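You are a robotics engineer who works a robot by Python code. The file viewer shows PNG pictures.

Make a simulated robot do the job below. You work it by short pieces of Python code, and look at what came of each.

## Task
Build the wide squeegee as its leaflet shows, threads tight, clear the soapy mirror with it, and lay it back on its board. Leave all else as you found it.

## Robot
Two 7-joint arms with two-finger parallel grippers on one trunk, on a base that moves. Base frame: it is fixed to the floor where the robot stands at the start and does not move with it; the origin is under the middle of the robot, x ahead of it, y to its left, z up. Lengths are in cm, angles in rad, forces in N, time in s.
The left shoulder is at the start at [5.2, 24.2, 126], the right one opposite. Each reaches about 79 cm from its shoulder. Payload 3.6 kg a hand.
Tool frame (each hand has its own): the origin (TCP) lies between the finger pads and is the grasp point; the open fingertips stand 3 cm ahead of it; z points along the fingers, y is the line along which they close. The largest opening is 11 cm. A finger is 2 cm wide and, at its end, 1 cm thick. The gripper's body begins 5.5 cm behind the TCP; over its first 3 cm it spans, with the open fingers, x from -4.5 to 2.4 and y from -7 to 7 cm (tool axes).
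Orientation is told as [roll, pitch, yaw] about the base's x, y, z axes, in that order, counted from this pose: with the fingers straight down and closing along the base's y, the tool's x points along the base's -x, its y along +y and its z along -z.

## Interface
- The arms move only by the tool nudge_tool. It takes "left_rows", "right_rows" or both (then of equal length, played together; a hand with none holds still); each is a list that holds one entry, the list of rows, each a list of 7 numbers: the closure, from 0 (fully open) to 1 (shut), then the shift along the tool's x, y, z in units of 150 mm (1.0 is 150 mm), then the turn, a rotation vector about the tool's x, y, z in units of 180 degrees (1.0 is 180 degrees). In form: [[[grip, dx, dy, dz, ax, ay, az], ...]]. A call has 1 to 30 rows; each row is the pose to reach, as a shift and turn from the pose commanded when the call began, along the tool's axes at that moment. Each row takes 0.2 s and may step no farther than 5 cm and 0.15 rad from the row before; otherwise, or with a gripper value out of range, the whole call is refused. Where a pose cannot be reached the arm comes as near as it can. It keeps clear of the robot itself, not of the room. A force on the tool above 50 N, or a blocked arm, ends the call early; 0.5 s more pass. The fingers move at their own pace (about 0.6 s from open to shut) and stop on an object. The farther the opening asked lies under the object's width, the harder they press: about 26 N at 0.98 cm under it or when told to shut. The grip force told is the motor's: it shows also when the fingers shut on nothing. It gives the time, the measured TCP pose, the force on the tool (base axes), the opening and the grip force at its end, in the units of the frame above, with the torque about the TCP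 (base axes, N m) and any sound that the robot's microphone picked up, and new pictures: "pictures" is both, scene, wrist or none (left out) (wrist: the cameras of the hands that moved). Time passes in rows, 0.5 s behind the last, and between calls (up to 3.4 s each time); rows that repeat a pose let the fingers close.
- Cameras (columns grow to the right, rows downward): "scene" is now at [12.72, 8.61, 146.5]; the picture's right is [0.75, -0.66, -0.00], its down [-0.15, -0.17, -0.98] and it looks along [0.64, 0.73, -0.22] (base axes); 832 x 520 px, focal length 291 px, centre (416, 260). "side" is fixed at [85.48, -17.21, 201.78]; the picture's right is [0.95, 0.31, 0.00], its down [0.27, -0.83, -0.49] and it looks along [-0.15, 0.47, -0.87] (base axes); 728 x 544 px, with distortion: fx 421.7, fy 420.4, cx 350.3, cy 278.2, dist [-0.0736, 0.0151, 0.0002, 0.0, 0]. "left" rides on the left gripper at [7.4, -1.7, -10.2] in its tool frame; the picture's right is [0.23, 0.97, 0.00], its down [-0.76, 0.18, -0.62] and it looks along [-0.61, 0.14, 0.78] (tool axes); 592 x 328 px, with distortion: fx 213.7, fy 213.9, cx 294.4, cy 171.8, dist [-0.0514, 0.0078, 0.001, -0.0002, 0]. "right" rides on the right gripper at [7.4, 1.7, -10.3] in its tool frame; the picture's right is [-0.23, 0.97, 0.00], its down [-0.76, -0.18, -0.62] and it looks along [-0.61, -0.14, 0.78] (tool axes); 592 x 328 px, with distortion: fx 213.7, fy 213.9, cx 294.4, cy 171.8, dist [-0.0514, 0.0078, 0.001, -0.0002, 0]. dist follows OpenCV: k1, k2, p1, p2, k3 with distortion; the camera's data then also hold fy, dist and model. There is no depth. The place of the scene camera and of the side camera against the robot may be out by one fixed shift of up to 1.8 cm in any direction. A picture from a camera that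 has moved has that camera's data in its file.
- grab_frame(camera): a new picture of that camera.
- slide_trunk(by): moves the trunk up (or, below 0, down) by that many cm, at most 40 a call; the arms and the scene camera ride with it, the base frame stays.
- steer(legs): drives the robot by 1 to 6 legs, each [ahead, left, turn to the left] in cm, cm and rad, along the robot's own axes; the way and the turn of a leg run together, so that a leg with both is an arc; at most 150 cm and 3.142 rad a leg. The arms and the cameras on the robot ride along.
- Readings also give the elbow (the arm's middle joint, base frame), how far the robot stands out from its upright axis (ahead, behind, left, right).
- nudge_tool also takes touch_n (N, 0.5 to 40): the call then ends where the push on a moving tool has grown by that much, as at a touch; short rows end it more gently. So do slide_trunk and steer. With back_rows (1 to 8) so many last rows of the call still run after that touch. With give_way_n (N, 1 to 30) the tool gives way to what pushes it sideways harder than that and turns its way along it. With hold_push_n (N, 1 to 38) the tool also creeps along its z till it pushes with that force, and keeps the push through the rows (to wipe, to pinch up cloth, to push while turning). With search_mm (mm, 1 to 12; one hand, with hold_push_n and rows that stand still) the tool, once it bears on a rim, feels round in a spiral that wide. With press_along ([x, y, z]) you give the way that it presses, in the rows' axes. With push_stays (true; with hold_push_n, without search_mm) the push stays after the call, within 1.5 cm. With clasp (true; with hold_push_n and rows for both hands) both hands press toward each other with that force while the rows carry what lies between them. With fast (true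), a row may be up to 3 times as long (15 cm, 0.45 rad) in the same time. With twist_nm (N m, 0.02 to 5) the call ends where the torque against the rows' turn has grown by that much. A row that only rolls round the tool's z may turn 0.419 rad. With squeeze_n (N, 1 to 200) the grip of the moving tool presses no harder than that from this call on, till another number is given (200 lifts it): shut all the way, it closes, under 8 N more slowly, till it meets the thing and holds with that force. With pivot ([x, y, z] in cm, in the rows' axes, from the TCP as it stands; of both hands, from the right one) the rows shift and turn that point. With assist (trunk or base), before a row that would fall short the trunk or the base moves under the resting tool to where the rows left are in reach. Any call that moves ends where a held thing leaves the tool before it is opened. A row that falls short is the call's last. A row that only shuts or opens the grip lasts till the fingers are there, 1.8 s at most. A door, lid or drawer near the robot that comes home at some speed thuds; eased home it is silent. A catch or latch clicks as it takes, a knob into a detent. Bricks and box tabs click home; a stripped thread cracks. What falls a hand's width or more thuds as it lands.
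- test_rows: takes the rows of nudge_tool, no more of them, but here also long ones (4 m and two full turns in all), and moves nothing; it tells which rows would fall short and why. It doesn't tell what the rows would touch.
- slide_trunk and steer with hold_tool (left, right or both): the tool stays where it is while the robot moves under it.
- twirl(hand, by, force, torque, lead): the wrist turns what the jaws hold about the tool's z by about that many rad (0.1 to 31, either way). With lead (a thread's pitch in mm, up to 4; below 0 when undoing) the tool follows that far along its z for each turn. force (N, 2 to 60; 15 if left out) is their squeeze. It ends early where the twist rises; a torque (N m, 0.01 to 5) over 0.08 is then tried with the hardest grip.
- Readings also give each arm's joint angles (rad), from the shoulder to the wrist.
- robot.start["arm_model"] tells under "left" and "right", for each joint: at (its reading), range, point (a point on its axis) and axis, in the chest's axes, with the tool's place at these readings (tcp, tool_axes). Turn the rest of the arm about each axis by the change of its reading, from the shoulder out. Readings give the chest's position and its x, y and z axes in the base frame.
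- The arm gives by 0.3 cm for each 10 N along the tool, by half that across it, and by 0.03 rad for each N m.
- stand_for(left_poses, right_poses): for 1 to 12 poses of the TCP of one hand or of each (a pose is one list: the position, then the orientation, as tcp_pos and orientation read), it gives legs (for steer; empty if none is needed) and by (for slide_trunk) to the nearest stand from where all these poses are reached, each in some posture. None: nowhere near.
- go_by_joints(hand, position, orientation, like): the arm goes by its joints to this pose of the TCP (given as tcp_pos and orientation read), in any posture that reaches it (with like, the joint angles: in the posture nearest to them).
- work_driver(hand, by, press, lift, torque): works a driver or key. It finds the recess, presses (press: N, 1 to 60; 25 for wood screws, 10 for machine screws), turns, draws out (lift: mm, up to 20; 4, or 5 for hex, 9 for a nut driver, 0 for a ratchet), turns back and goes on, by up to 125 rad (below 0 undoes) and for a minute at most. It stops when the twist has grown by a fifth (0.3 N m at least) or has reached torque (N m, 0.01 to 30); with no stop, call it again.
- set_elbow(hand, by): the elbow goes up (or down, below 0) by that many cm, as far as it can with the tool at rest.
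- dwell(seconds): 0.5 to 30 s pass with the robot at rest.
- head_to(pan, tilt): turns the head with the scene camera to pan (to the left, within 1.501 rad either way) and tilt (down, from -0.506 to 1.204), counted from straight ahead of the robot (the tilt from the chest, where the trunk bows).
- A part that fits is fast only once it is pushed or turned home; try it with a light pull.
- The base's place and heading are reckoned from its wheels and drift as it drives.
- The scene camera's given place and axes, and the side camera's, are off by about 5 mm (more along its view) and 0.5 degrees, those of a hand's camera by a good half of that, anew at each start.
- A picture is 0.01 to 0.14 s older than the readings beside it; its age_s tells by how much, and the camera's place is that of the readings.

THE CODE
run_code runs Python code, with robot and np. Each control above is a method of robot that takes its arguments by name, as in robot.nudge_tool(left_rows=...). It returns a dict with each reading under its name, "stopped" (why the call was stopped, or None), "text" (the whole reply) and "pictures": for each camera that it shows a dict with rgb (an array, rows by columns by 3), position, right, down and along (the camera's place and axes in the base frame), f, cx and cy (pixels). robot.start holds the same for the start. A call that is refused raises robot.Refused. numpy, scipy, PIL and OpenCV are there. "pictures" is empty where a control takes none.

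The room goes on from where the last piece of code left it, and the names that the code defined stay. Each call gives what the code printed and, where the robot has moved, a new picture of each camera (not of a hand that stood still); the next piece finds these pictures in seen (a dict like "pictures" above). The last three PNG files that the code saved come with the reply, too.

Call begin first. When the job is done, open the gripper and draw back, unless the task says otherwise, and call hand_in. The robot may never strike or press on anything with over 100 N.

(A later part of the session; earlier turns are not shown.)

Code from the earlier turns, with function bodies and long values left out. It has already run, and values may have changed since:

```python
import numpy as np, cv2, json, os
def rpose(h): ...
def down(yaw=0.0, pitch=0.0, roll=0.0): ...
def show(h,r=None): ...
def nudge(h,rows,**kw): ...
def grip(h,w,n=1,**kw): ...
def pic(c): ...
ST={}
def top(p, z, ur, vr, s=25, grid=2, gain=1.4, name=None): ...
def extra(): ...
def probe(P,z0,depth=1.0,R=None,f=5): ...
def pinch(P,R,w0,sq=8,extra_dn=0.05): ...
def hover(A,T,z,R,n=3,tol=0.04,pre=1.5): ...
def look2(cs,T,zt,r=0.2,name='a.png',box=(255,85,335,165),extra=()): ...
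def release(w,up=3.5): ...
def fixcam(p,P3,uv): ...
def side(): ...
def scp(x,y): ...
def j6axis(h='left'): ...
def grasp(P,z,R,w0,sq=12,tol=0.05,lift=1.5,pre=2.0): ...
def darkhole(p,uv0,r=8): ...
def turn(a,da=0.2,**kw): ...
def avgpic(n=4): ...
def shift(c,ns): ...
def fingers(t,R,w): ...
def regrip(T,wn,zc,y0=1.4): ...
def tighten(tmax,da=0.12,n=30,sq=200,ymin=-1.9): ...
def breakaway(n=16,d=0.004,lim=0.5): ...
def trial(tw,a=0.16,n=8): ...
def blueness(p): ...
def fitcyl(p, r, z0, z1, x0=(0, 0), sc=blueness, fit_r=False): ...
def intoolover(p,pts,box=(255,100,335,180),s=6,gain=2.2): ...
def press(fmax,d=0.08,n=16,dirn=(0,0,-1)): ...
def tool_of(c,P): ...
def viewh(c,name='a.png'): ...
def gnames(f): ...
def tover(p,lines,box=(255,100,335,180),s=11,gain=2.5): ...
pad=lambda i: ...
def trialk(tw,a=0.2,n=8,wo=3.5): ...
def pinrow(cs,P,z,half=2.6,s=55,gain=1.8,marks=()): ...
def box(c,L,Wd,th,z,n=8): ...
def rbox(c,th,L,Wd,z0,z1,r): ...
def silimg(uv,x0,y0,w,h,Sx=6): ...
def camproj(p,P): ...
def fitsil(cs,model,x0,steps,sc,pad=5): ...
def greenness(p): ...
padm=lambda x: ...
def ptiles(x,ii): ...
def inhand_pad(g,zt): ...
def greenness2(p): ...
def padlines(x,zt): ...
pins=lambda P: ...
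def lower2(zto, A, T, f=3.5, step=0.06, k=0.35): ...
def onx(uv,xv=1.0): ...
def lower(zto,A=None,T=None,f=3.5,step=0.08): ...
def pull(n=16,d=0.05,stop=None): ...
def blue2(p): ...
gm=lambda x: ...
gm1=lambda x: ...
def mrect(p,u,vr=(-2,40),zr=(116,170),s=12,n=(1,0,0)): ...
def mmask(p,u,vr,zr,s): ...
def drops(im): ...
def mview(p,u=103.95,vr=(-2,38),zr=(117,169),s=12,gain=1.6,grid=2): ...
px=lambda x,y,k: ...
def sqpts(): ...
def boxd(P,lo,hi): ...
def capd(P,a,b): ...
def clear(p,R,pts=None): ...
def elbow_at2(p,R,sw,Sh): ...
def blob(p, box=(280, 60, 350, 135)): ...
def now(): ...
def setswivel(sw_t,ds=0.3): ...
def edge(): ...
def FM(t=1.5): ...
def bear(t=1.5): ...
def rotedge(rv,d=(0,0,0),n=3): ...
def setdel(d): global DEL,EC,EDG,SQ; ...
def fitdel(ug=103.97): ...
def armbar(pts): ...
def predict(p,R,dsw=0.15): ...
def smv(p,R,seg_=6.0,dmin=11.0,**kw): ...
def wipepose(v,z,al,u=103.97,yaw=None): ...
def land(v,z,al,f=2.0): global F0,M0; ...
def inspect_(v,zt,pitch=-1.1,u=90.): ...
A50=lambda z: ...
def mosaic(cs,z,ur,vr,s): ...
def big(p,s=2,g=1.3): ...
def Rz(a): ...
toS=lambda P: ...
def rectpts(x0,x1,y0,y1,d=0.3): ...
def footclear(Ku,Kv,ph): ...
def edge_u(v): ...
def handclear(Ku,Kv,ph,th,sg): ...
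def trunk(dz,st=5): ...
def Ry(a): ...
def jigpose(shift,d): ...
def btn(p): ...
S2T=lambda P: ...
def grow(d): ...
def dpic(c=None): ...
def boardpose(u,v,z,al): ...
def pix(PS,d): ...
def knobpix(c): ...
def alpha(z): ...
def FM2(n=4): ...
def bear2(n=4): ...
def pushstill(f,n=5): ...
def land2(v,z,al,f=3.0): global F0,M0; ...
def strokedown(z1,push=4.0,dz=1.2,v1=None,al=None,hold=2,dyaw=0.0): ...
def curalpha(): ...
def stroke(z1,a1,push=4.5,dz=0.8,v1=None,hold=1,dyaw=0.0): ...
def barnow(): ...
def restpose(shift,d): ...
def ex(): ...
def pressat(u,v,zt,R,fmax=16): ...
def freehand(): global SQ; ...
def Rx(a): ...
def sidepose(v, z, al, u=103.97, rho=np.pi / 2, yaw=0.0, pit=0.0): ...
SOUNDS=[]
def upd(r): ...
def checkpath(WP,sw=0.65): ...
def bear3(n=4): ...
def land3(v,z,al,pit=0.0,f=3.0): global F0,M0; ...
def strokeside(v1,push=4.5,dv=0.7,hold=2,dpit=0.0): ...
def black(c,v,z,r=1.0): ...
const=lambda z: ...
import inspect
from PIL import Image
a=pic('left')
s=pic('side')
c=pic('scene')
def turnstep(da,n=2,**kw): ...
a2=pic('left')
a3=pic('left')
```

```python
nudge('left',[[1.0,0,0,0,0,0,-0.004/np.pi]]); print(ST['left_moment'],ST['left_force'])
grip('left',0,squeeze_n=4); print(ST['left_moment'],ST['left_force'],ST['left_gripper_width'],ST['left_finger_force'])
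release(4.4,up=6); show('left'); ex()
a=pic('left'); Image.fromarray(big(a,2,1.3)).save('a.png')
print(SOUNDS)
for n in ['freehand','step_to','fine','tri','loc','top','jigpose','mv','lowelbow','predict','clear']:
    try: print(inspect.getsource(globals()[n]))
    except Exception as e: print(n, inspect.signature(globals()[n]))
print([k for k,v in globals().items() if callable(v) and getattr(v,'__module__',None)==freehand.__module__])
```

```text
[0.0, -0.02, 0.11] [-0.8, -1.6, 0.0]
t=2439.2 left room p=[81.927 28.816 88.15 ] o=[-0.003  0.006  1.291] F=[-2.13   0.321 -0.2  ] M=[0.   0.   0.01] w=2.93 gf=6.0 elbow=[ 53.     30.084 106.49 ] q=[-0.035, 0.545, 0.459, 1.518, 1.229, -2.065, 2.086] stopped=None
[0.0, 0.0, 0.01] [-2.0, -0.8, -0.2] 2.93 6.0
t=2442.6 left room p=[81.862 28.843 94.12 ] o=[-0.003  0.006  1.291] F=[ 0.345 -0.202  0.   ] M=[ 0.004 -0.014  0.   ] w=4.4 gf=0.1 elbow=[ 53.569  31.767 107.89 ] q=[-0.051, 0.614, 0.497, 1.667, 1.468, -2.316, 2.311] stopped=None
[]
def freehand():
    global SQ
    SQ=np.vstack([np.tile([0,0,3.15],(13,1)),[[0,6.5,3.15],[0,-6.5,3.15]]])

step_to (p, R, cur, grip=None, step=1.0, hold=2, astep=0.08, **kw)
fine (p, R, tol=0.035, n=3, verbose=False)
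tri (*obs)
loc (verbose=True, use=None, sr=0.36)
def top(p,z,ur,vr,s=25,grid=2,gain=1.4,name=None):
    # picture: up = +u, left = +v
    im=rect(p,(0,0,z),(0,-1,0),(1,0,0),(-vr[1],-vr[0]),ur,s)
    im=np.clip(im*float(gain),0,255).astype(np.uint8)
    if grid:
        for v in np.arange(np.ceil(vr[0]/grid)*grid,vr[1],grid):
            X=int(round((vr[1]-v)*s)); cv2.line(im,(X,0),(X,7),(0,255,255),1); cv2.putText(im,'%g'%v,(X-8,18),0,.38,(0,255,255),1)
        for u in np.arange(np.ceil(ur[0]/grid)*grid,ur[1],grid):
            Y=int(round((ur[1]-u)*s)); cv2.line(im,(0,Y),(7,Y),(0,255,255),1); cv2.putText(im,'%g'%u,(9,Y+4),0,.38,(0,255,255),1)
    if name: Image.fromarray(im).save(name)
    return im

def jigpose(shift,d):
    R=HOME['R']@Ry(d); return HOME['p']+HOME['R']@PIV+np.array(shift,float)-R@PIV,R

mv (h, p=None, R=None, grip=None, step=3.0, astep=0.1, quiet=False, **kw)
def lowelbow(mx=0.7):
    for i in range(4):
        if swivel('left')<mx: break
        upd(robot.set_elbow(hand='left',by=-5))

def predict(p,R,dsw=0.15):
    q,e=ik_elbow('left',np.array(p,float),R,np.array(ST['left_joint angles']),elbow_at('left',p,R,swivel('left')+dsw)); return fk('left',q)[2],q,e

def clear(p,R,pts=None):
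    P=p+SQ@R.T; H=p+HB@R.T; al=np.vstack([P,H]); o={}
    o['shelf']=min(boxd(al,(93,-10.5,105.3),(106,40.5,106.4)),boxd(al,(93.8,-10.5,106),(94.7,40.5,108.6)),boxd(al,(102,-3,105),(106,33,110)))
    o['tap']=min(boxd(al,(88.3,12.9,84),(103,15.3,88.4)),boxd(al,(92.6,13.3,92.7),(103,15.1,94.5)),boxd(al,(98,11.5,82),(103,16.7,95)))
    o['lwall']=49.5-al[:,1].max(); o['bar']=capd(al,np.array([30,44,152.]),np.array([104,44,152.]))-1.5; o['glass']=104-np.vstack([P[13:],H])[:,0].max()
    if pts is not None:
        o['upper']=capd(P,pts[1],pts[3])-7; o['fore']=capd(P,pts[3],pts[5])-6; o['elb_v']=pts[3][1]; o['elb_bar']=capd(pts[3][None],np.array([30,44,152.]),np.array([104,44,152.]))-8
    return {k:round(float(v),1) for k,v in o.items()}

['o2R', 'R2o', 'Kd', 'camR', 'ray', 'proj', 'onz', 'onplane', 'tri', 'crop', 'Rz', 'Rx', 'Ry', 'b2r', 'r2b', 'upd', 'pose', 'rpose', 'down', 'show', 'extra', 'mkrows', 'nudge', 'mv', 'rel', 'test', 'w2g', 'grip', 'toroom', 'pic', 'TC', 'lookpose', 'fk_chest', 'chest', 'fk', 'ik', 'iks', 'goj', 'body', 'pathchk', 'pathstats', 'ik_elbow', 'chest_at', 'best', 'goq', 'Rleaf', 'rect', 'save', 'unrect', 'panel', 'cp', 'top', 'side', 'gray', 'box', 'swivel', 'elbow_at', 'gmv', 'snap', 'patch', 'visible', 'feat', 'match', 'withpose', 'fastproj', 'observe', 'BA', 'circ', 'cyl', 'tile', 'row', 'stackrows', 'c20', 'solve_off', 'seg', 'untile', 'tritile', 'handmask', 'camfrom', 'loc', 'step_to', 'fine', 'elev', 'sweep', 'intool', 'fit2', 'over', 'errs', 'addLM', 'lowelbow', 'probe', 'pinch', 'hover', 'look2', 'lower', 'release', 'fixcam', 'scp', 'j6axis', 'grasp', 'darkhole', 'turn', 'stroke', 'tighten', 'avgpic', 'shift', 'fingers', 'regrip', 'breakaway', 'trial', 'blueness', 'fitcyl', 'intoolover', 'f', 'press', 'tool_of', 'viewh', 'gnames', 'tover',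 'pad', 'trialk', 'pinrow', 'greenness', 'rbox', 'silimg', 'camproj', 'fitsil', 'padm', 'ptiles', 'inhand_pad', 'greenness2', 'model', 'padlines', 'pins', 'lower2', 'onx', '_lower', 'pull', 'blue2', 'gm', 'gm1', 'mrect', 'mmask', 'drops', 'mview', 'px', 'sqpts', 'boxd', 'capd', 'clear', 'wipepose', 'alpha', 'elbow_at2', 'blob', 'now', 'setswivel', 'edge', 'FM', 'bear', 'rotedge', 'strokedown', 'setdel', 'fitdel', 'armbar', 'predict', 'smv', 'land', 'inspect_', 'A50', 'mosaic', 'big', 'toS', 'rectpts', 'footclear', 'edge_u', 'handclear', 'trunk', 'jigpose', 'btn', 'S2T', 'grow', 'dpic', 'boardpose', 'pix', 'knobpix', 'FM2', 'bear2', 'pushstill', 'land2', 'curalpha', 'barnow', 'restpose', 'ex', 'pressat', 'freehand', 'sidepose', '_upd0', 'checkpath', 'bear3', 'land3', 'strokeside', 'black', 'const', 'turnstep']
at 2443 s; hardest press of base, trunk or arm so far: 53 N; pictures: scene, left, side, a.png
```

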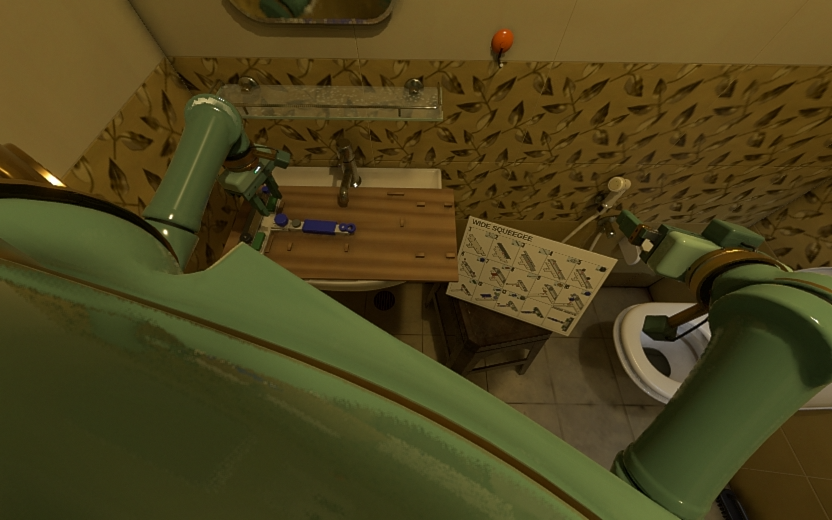

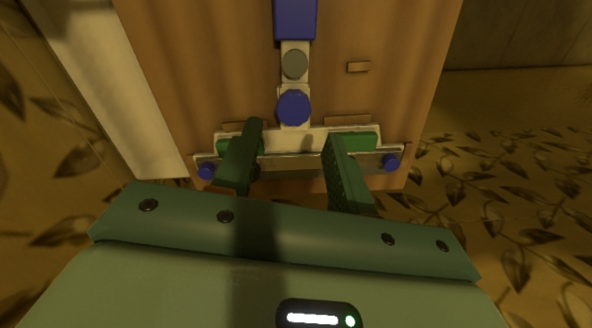

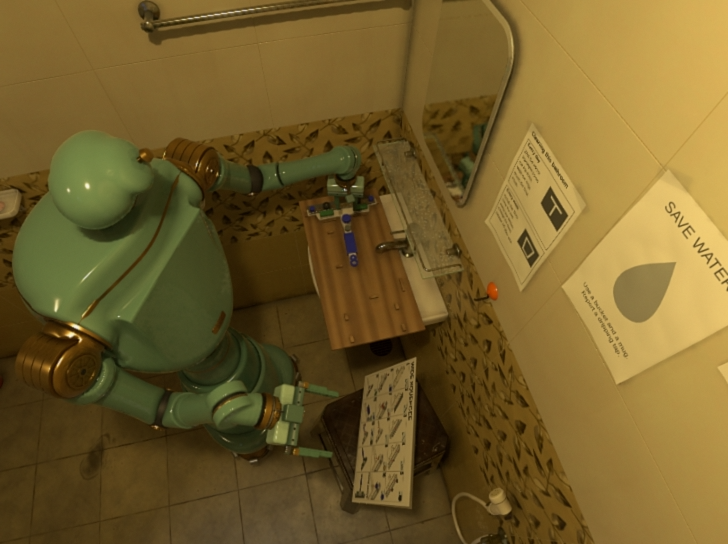

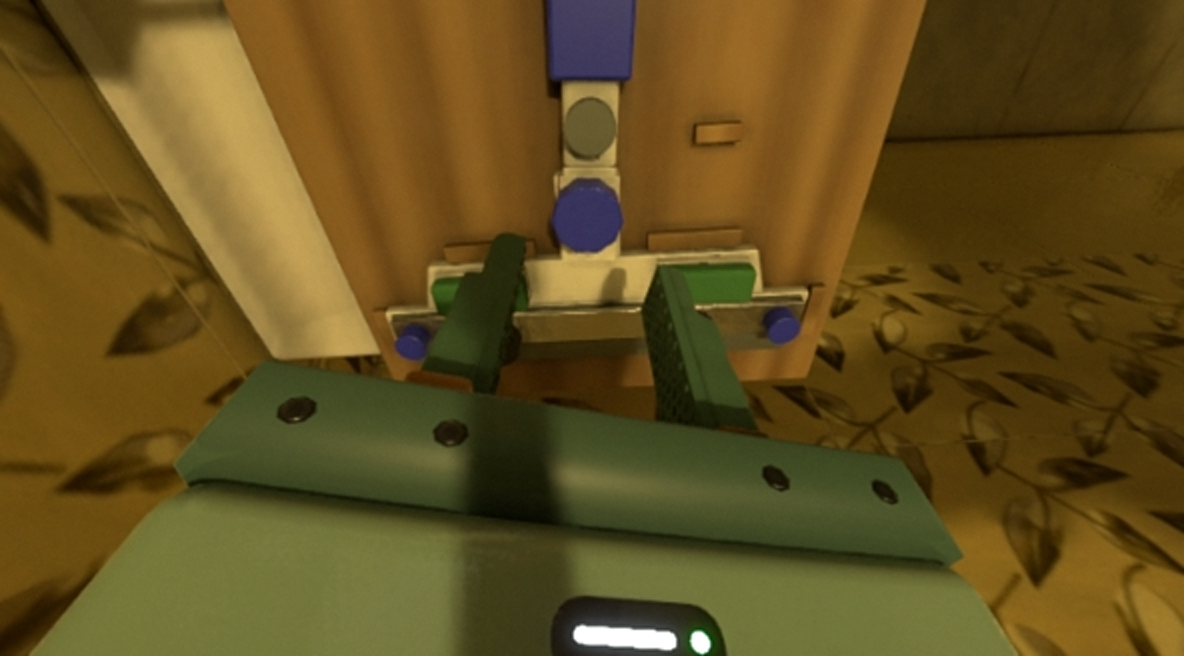

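```python
freehand()
grip('left',11,squeeze_n=200,n=4)
smv((81.8,33.5,94.0),down(1.45))
a=pic('left')
im1=top(a,85.0,(68,96),(22,42),s=28,gain=1.6)
Image.fromarray(big(a,2,1.5)).save('a.png')
Image.fromarray(np.ascontiguousarray(np.rot90(im1,-1))).save('b.png')
```

```text
t=2444.0 left room p=[81.817 28.846 94.13 ] o=[-0.003  0.006  1.291] F=[ 0.259 -0.152  0.5  ] M=[ 0.016 -0.032 -0.02 ] w=10.96 gf=0.0 elbow=[ 53.569  31.767 107.89 ] q=[-0.052, 0.616, 0.497, 1.669, 1.47, -2.318, 2.313] stopped=None
t=2445.3 left room p=[81.798 33.482 93.94 ] o=[-0.     0.003  1.442] F=[ 0.339  0.381 -0.2  ] M=[-0.015 -0.026 -0.01 ] w=10.96 gf=0.0 elbow=[ 53.294  33.157 108.48 ] q=[-0.075, 0.63, 0.602, 1.583, 1.438, -2.283, 2.307] stopped=None
   swivel 0.66 bar 32.4
at 2445 s; hardest press of base, trunk or arm so far: 53 N; pictures: scene, left, side, a.png, b.png
```

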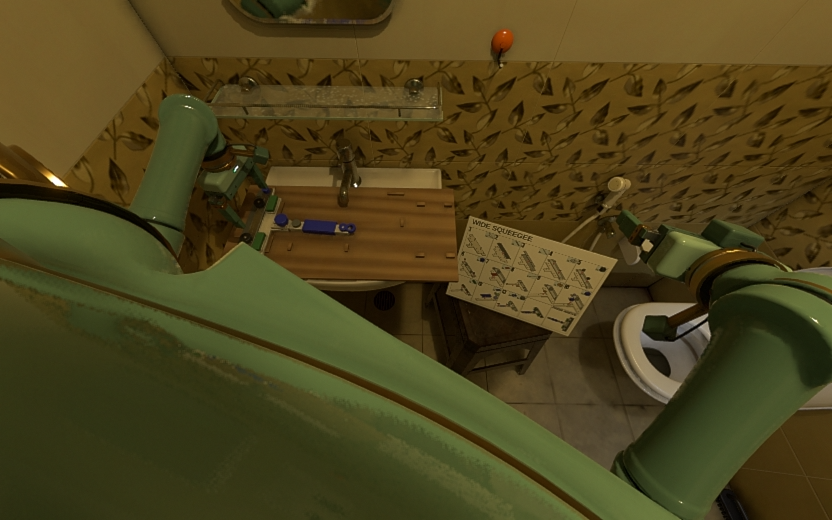

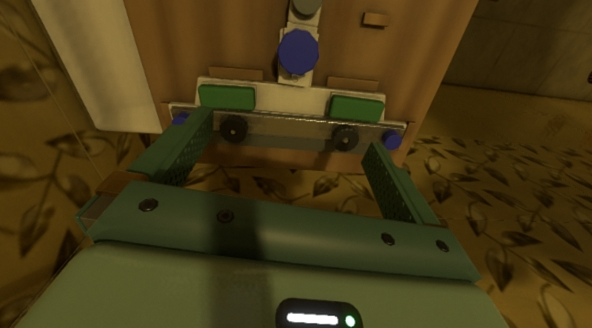

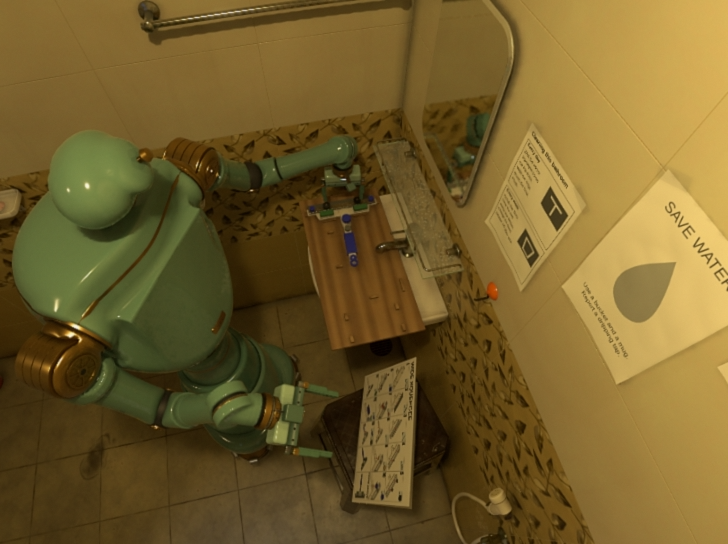

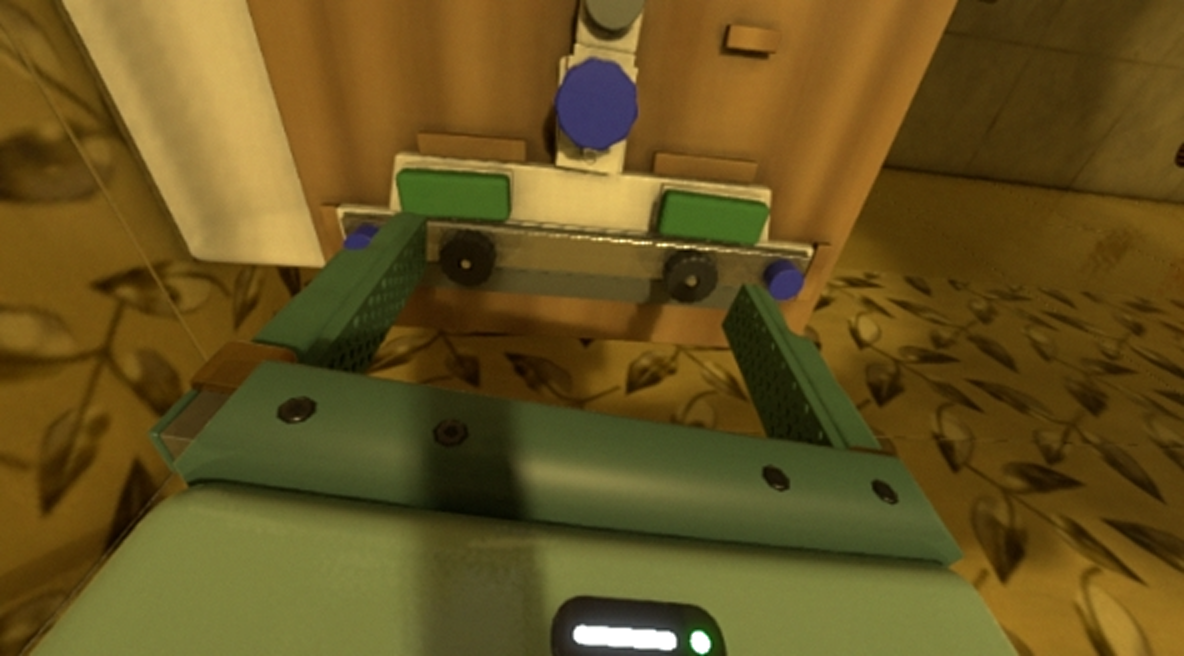

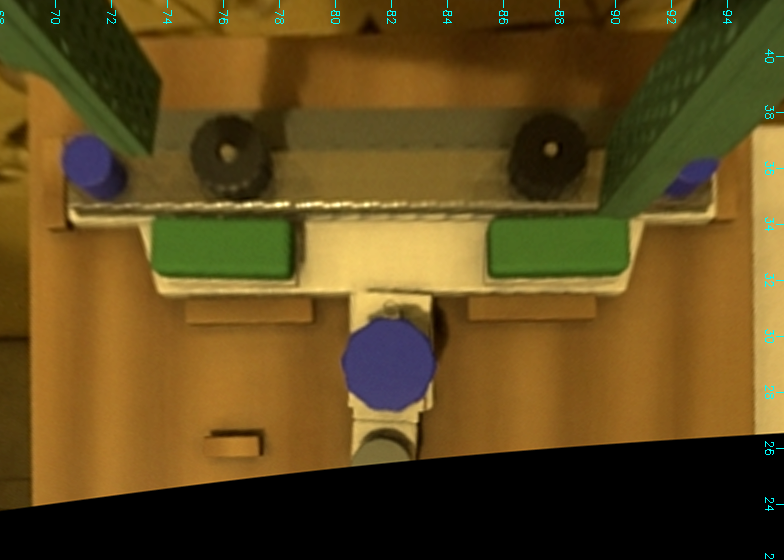

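```python
smv((78,26,98),down(1.3))
smv((70,20,102),down(0.9))
ex(); print(SOUNDS)
s=pic('side'); c=pic('scene')
Image.fromarray(big(s,2,1.2)).save('a.png')
Image.fromarray(big(c,2,1.3)).save('b.png')
```

```text
t=2447.9 left room p=[77.943 26.051 98.06 ] o=[-0.004  0.003  1.299] F=[0.253 0.431 1.4  ] M=[0.014 0.004 0.03 ] w=10.96 gf=0.0 elbow=[ 51.443  36.745 110.73 ] q=[-0.234, 0.735, 0.459, 1.937, 1.707, -2.363, 2.632] stopped=None
   swivel 0.87 bar 31.9
t=2453.2 left room p=[ 69.852  20.036 102.03 ] o=[-0.002 -0.003  0.902] F=[-0.181 -0.705 -1.   ] M=[0.001 0.022 0.03 ] w=10.96 gf=0.1 elbow=[ 49.057  37.459 111.22 ] q=[-0.356, 0.724, 0.426, 2.347, 1.986, -2.628, 2.775] stopped=None
   swivel 0.91 bar 31.7
[]
at 2453 s; hardest press of base, trunk or arm so far: 53 N; pictures: scene, left, side, a.png, b.png
```

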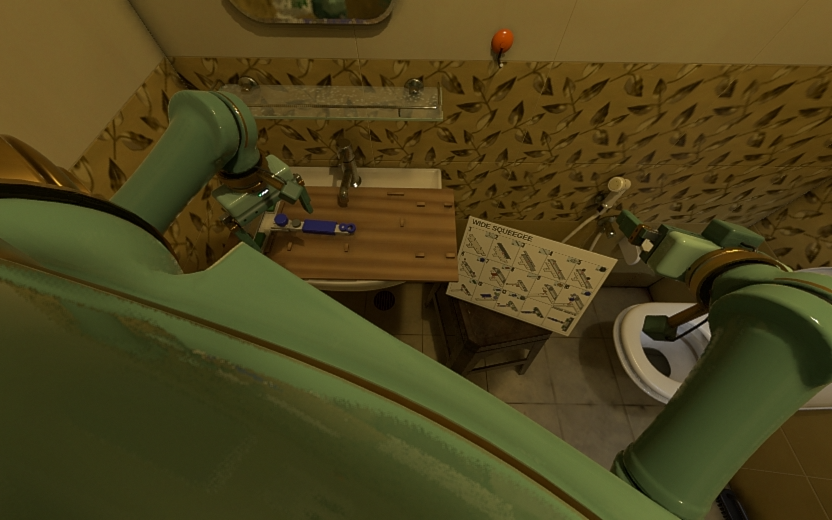

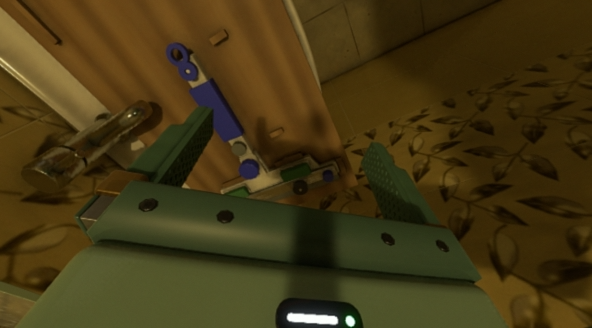

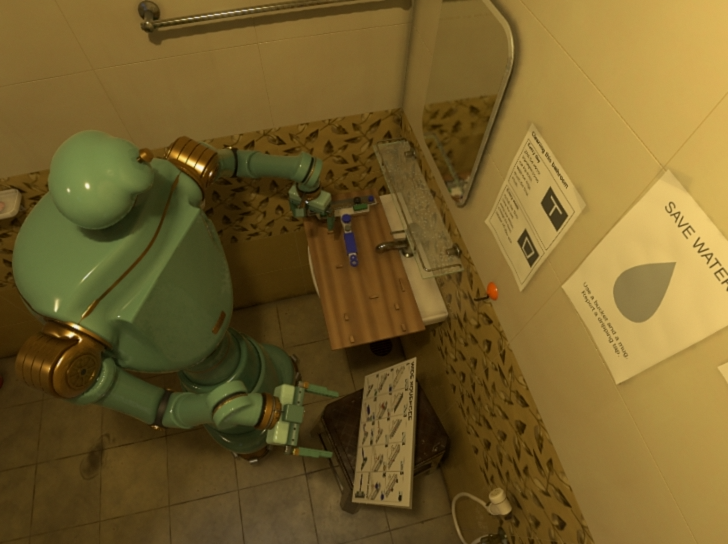

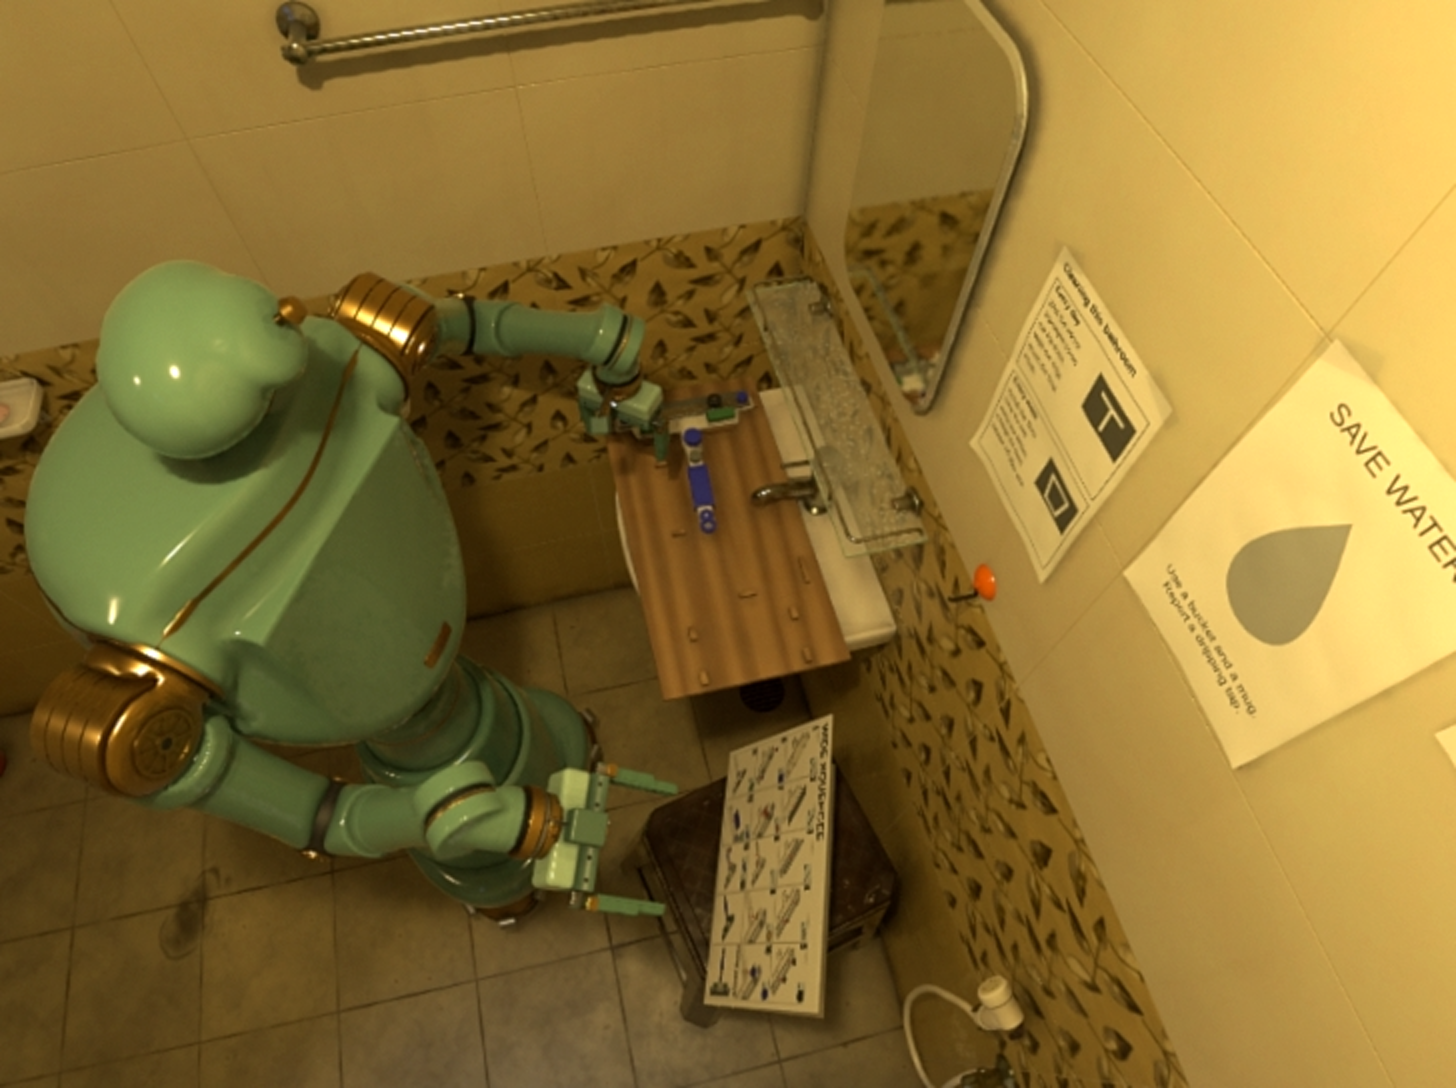

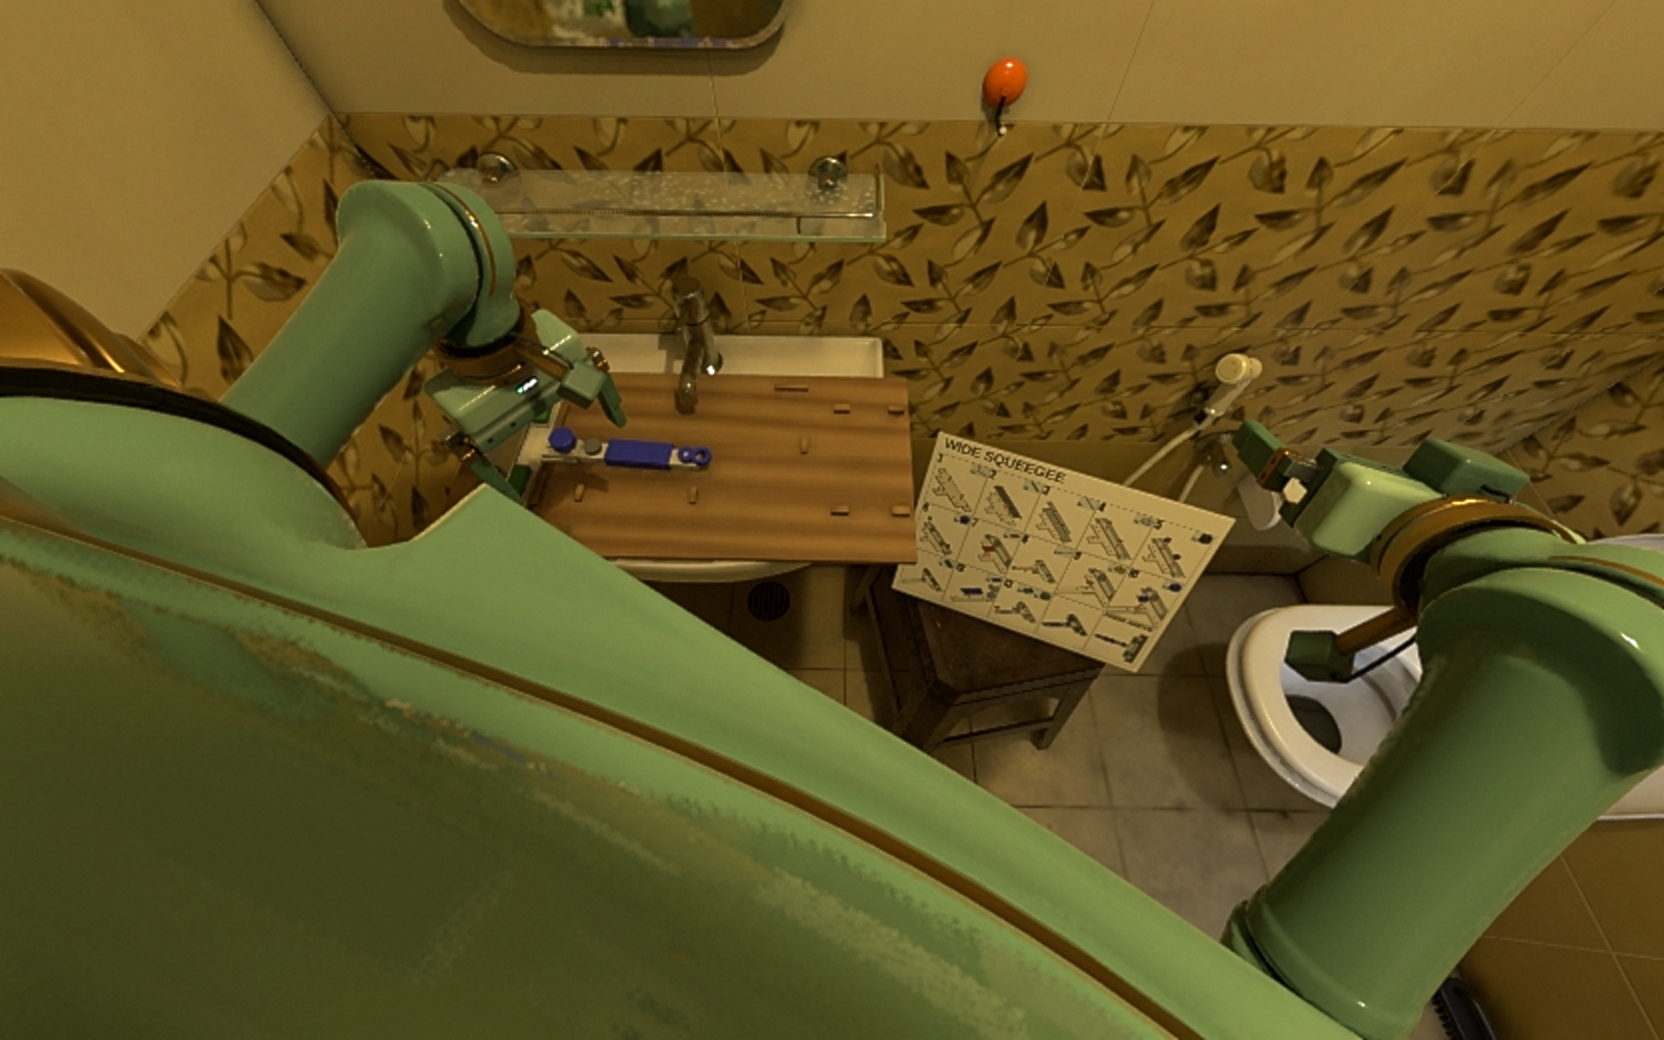

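```python
upd(robot.head_to(pan=0.75,tilt=0.15))
c=pic('scene'); s=pic('side')
s0=robot.start['pictures']['side']
Image.fromarray(big(c,2,1.2)).save('a.png')
Image.fromarray(np.hstack([big(s0,1,1.1),big(s,1,1.1)])).save('b.png')
Image.fromarray(np.hstack([big(s0,3,1.1)[0:1100,850:1600],big(s,3,1.1)[0:1100,850:1600]])).save('c.png')
print(ST['text'][-200:],SOUNDS)
```

```text
52, 132.81]
chest axes: [[0.9987, 0.0108, -0.0507], [-0.0108, 0.9999, -0.0001], [0.0507, 0.0007, 0.9987]]
head pan, tilt: [0.75, 0.152]
hardest press of base, trunk or arm so far: 53 N
stops so far: 2 []
at 2455 s; hardest press of base, trunk or arm so far: 53 N; pictures: scene, side, a.png, b.png, c.png
```

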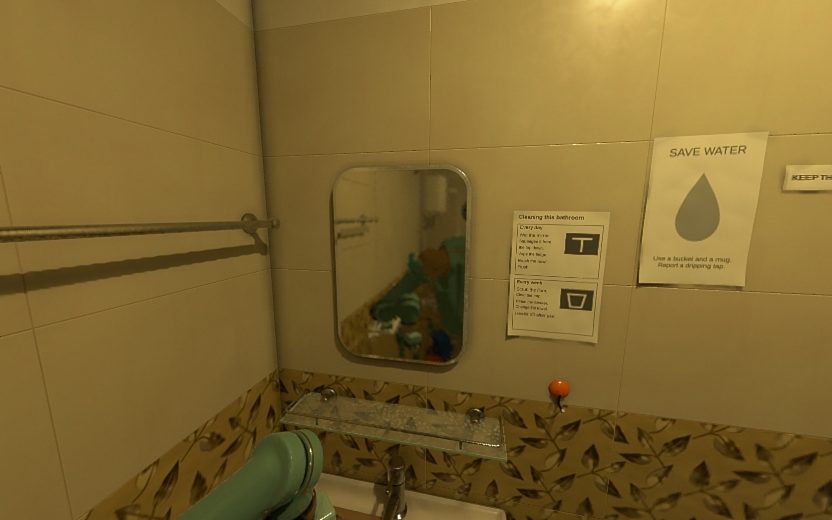

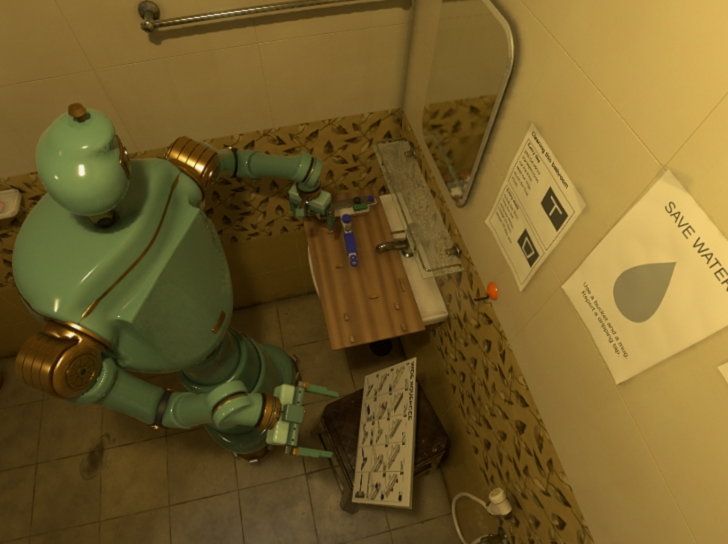

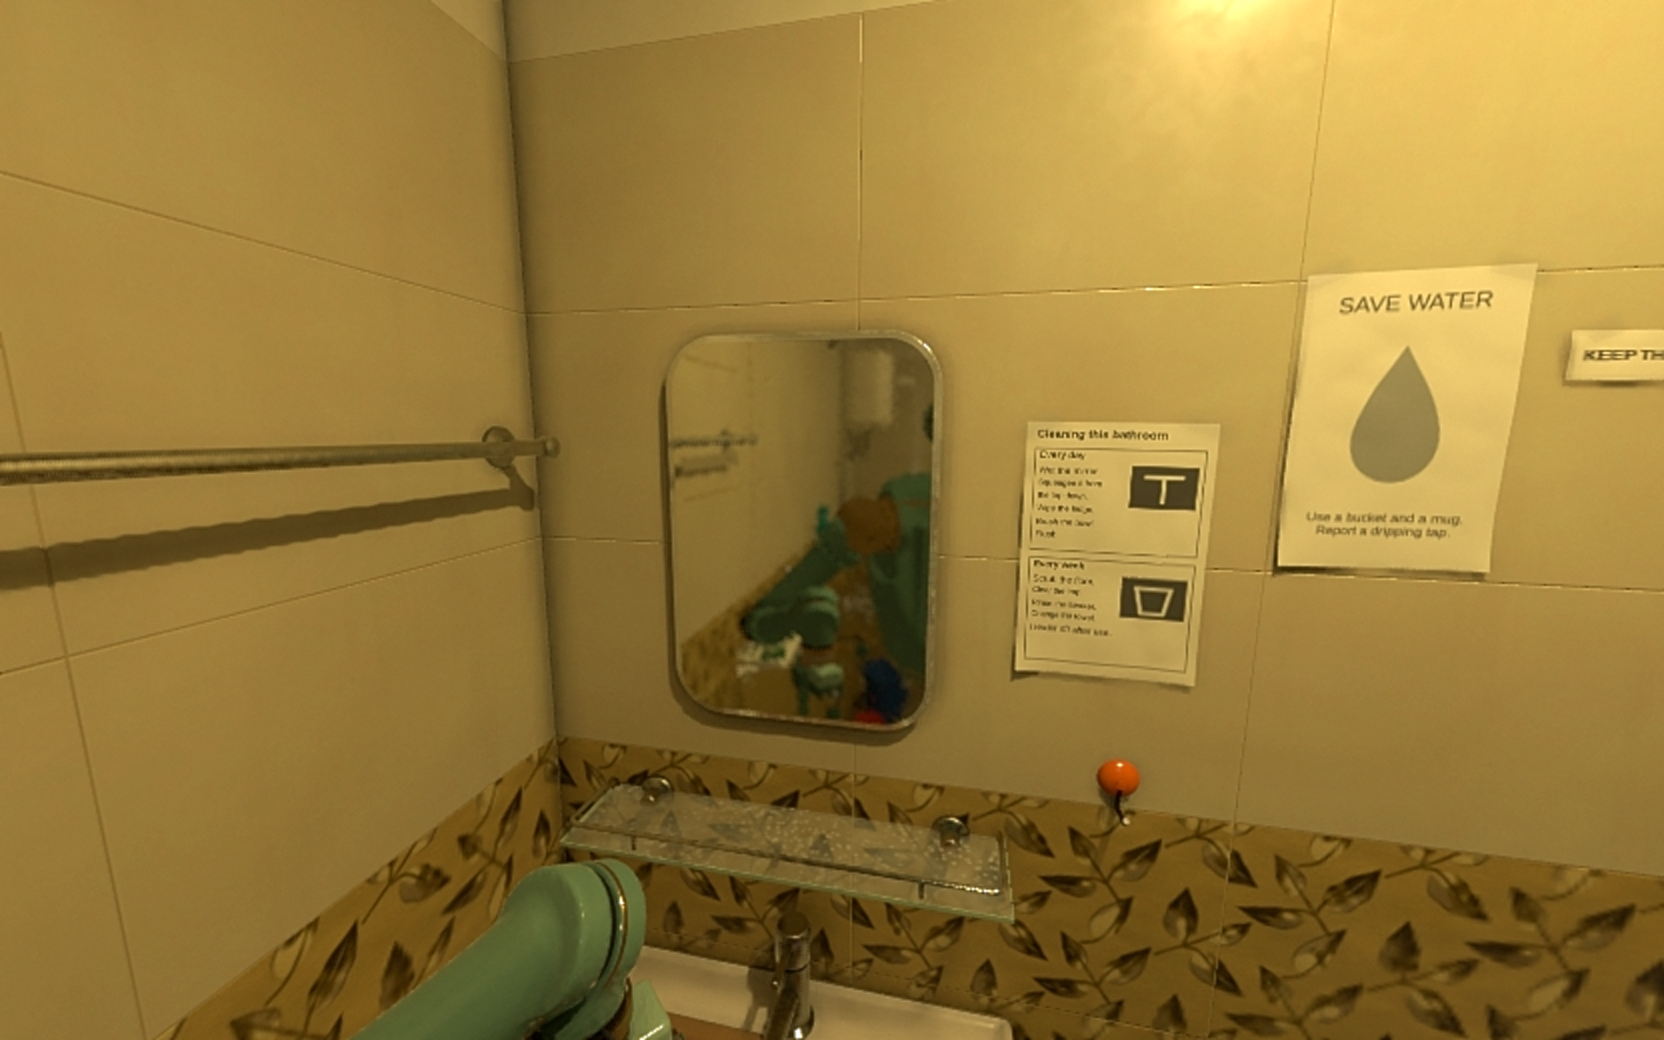

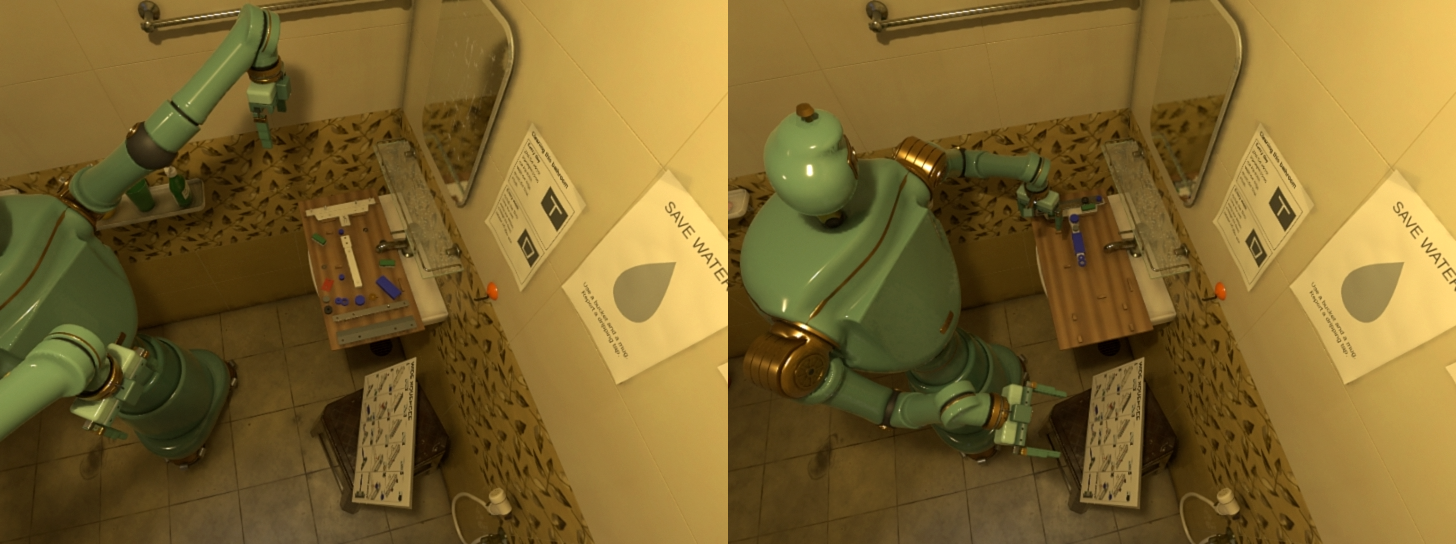

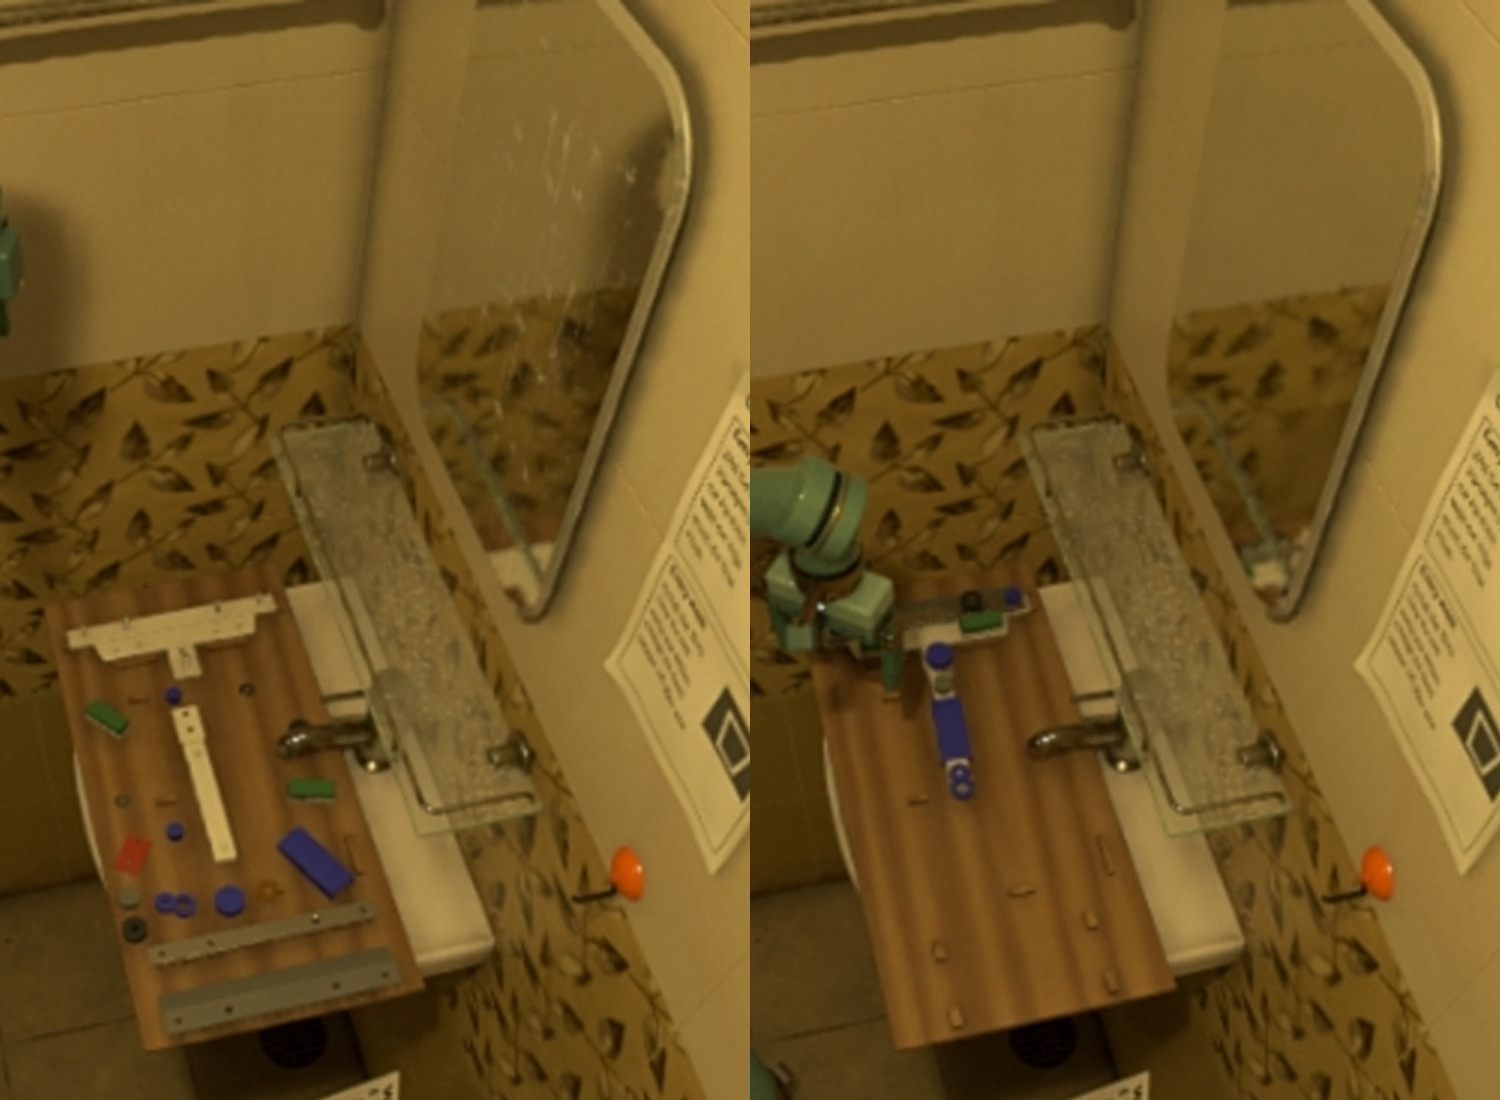

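```python
upd(robot.head_to(pan=1.5,tilt=0.75))
c=pic('scene')
Image.fromarray(big(c,2,1.4)).save('a.png')
Image.fromarray(big(s0,4,1.3)[550:1000,0:900]).save('b.png')
print(SOUNDS)
```

```text
[]
at 2456 s; hardest press of base, trunk or arm so far: 53 N; pictures: scene, side, a.png, b.png
```

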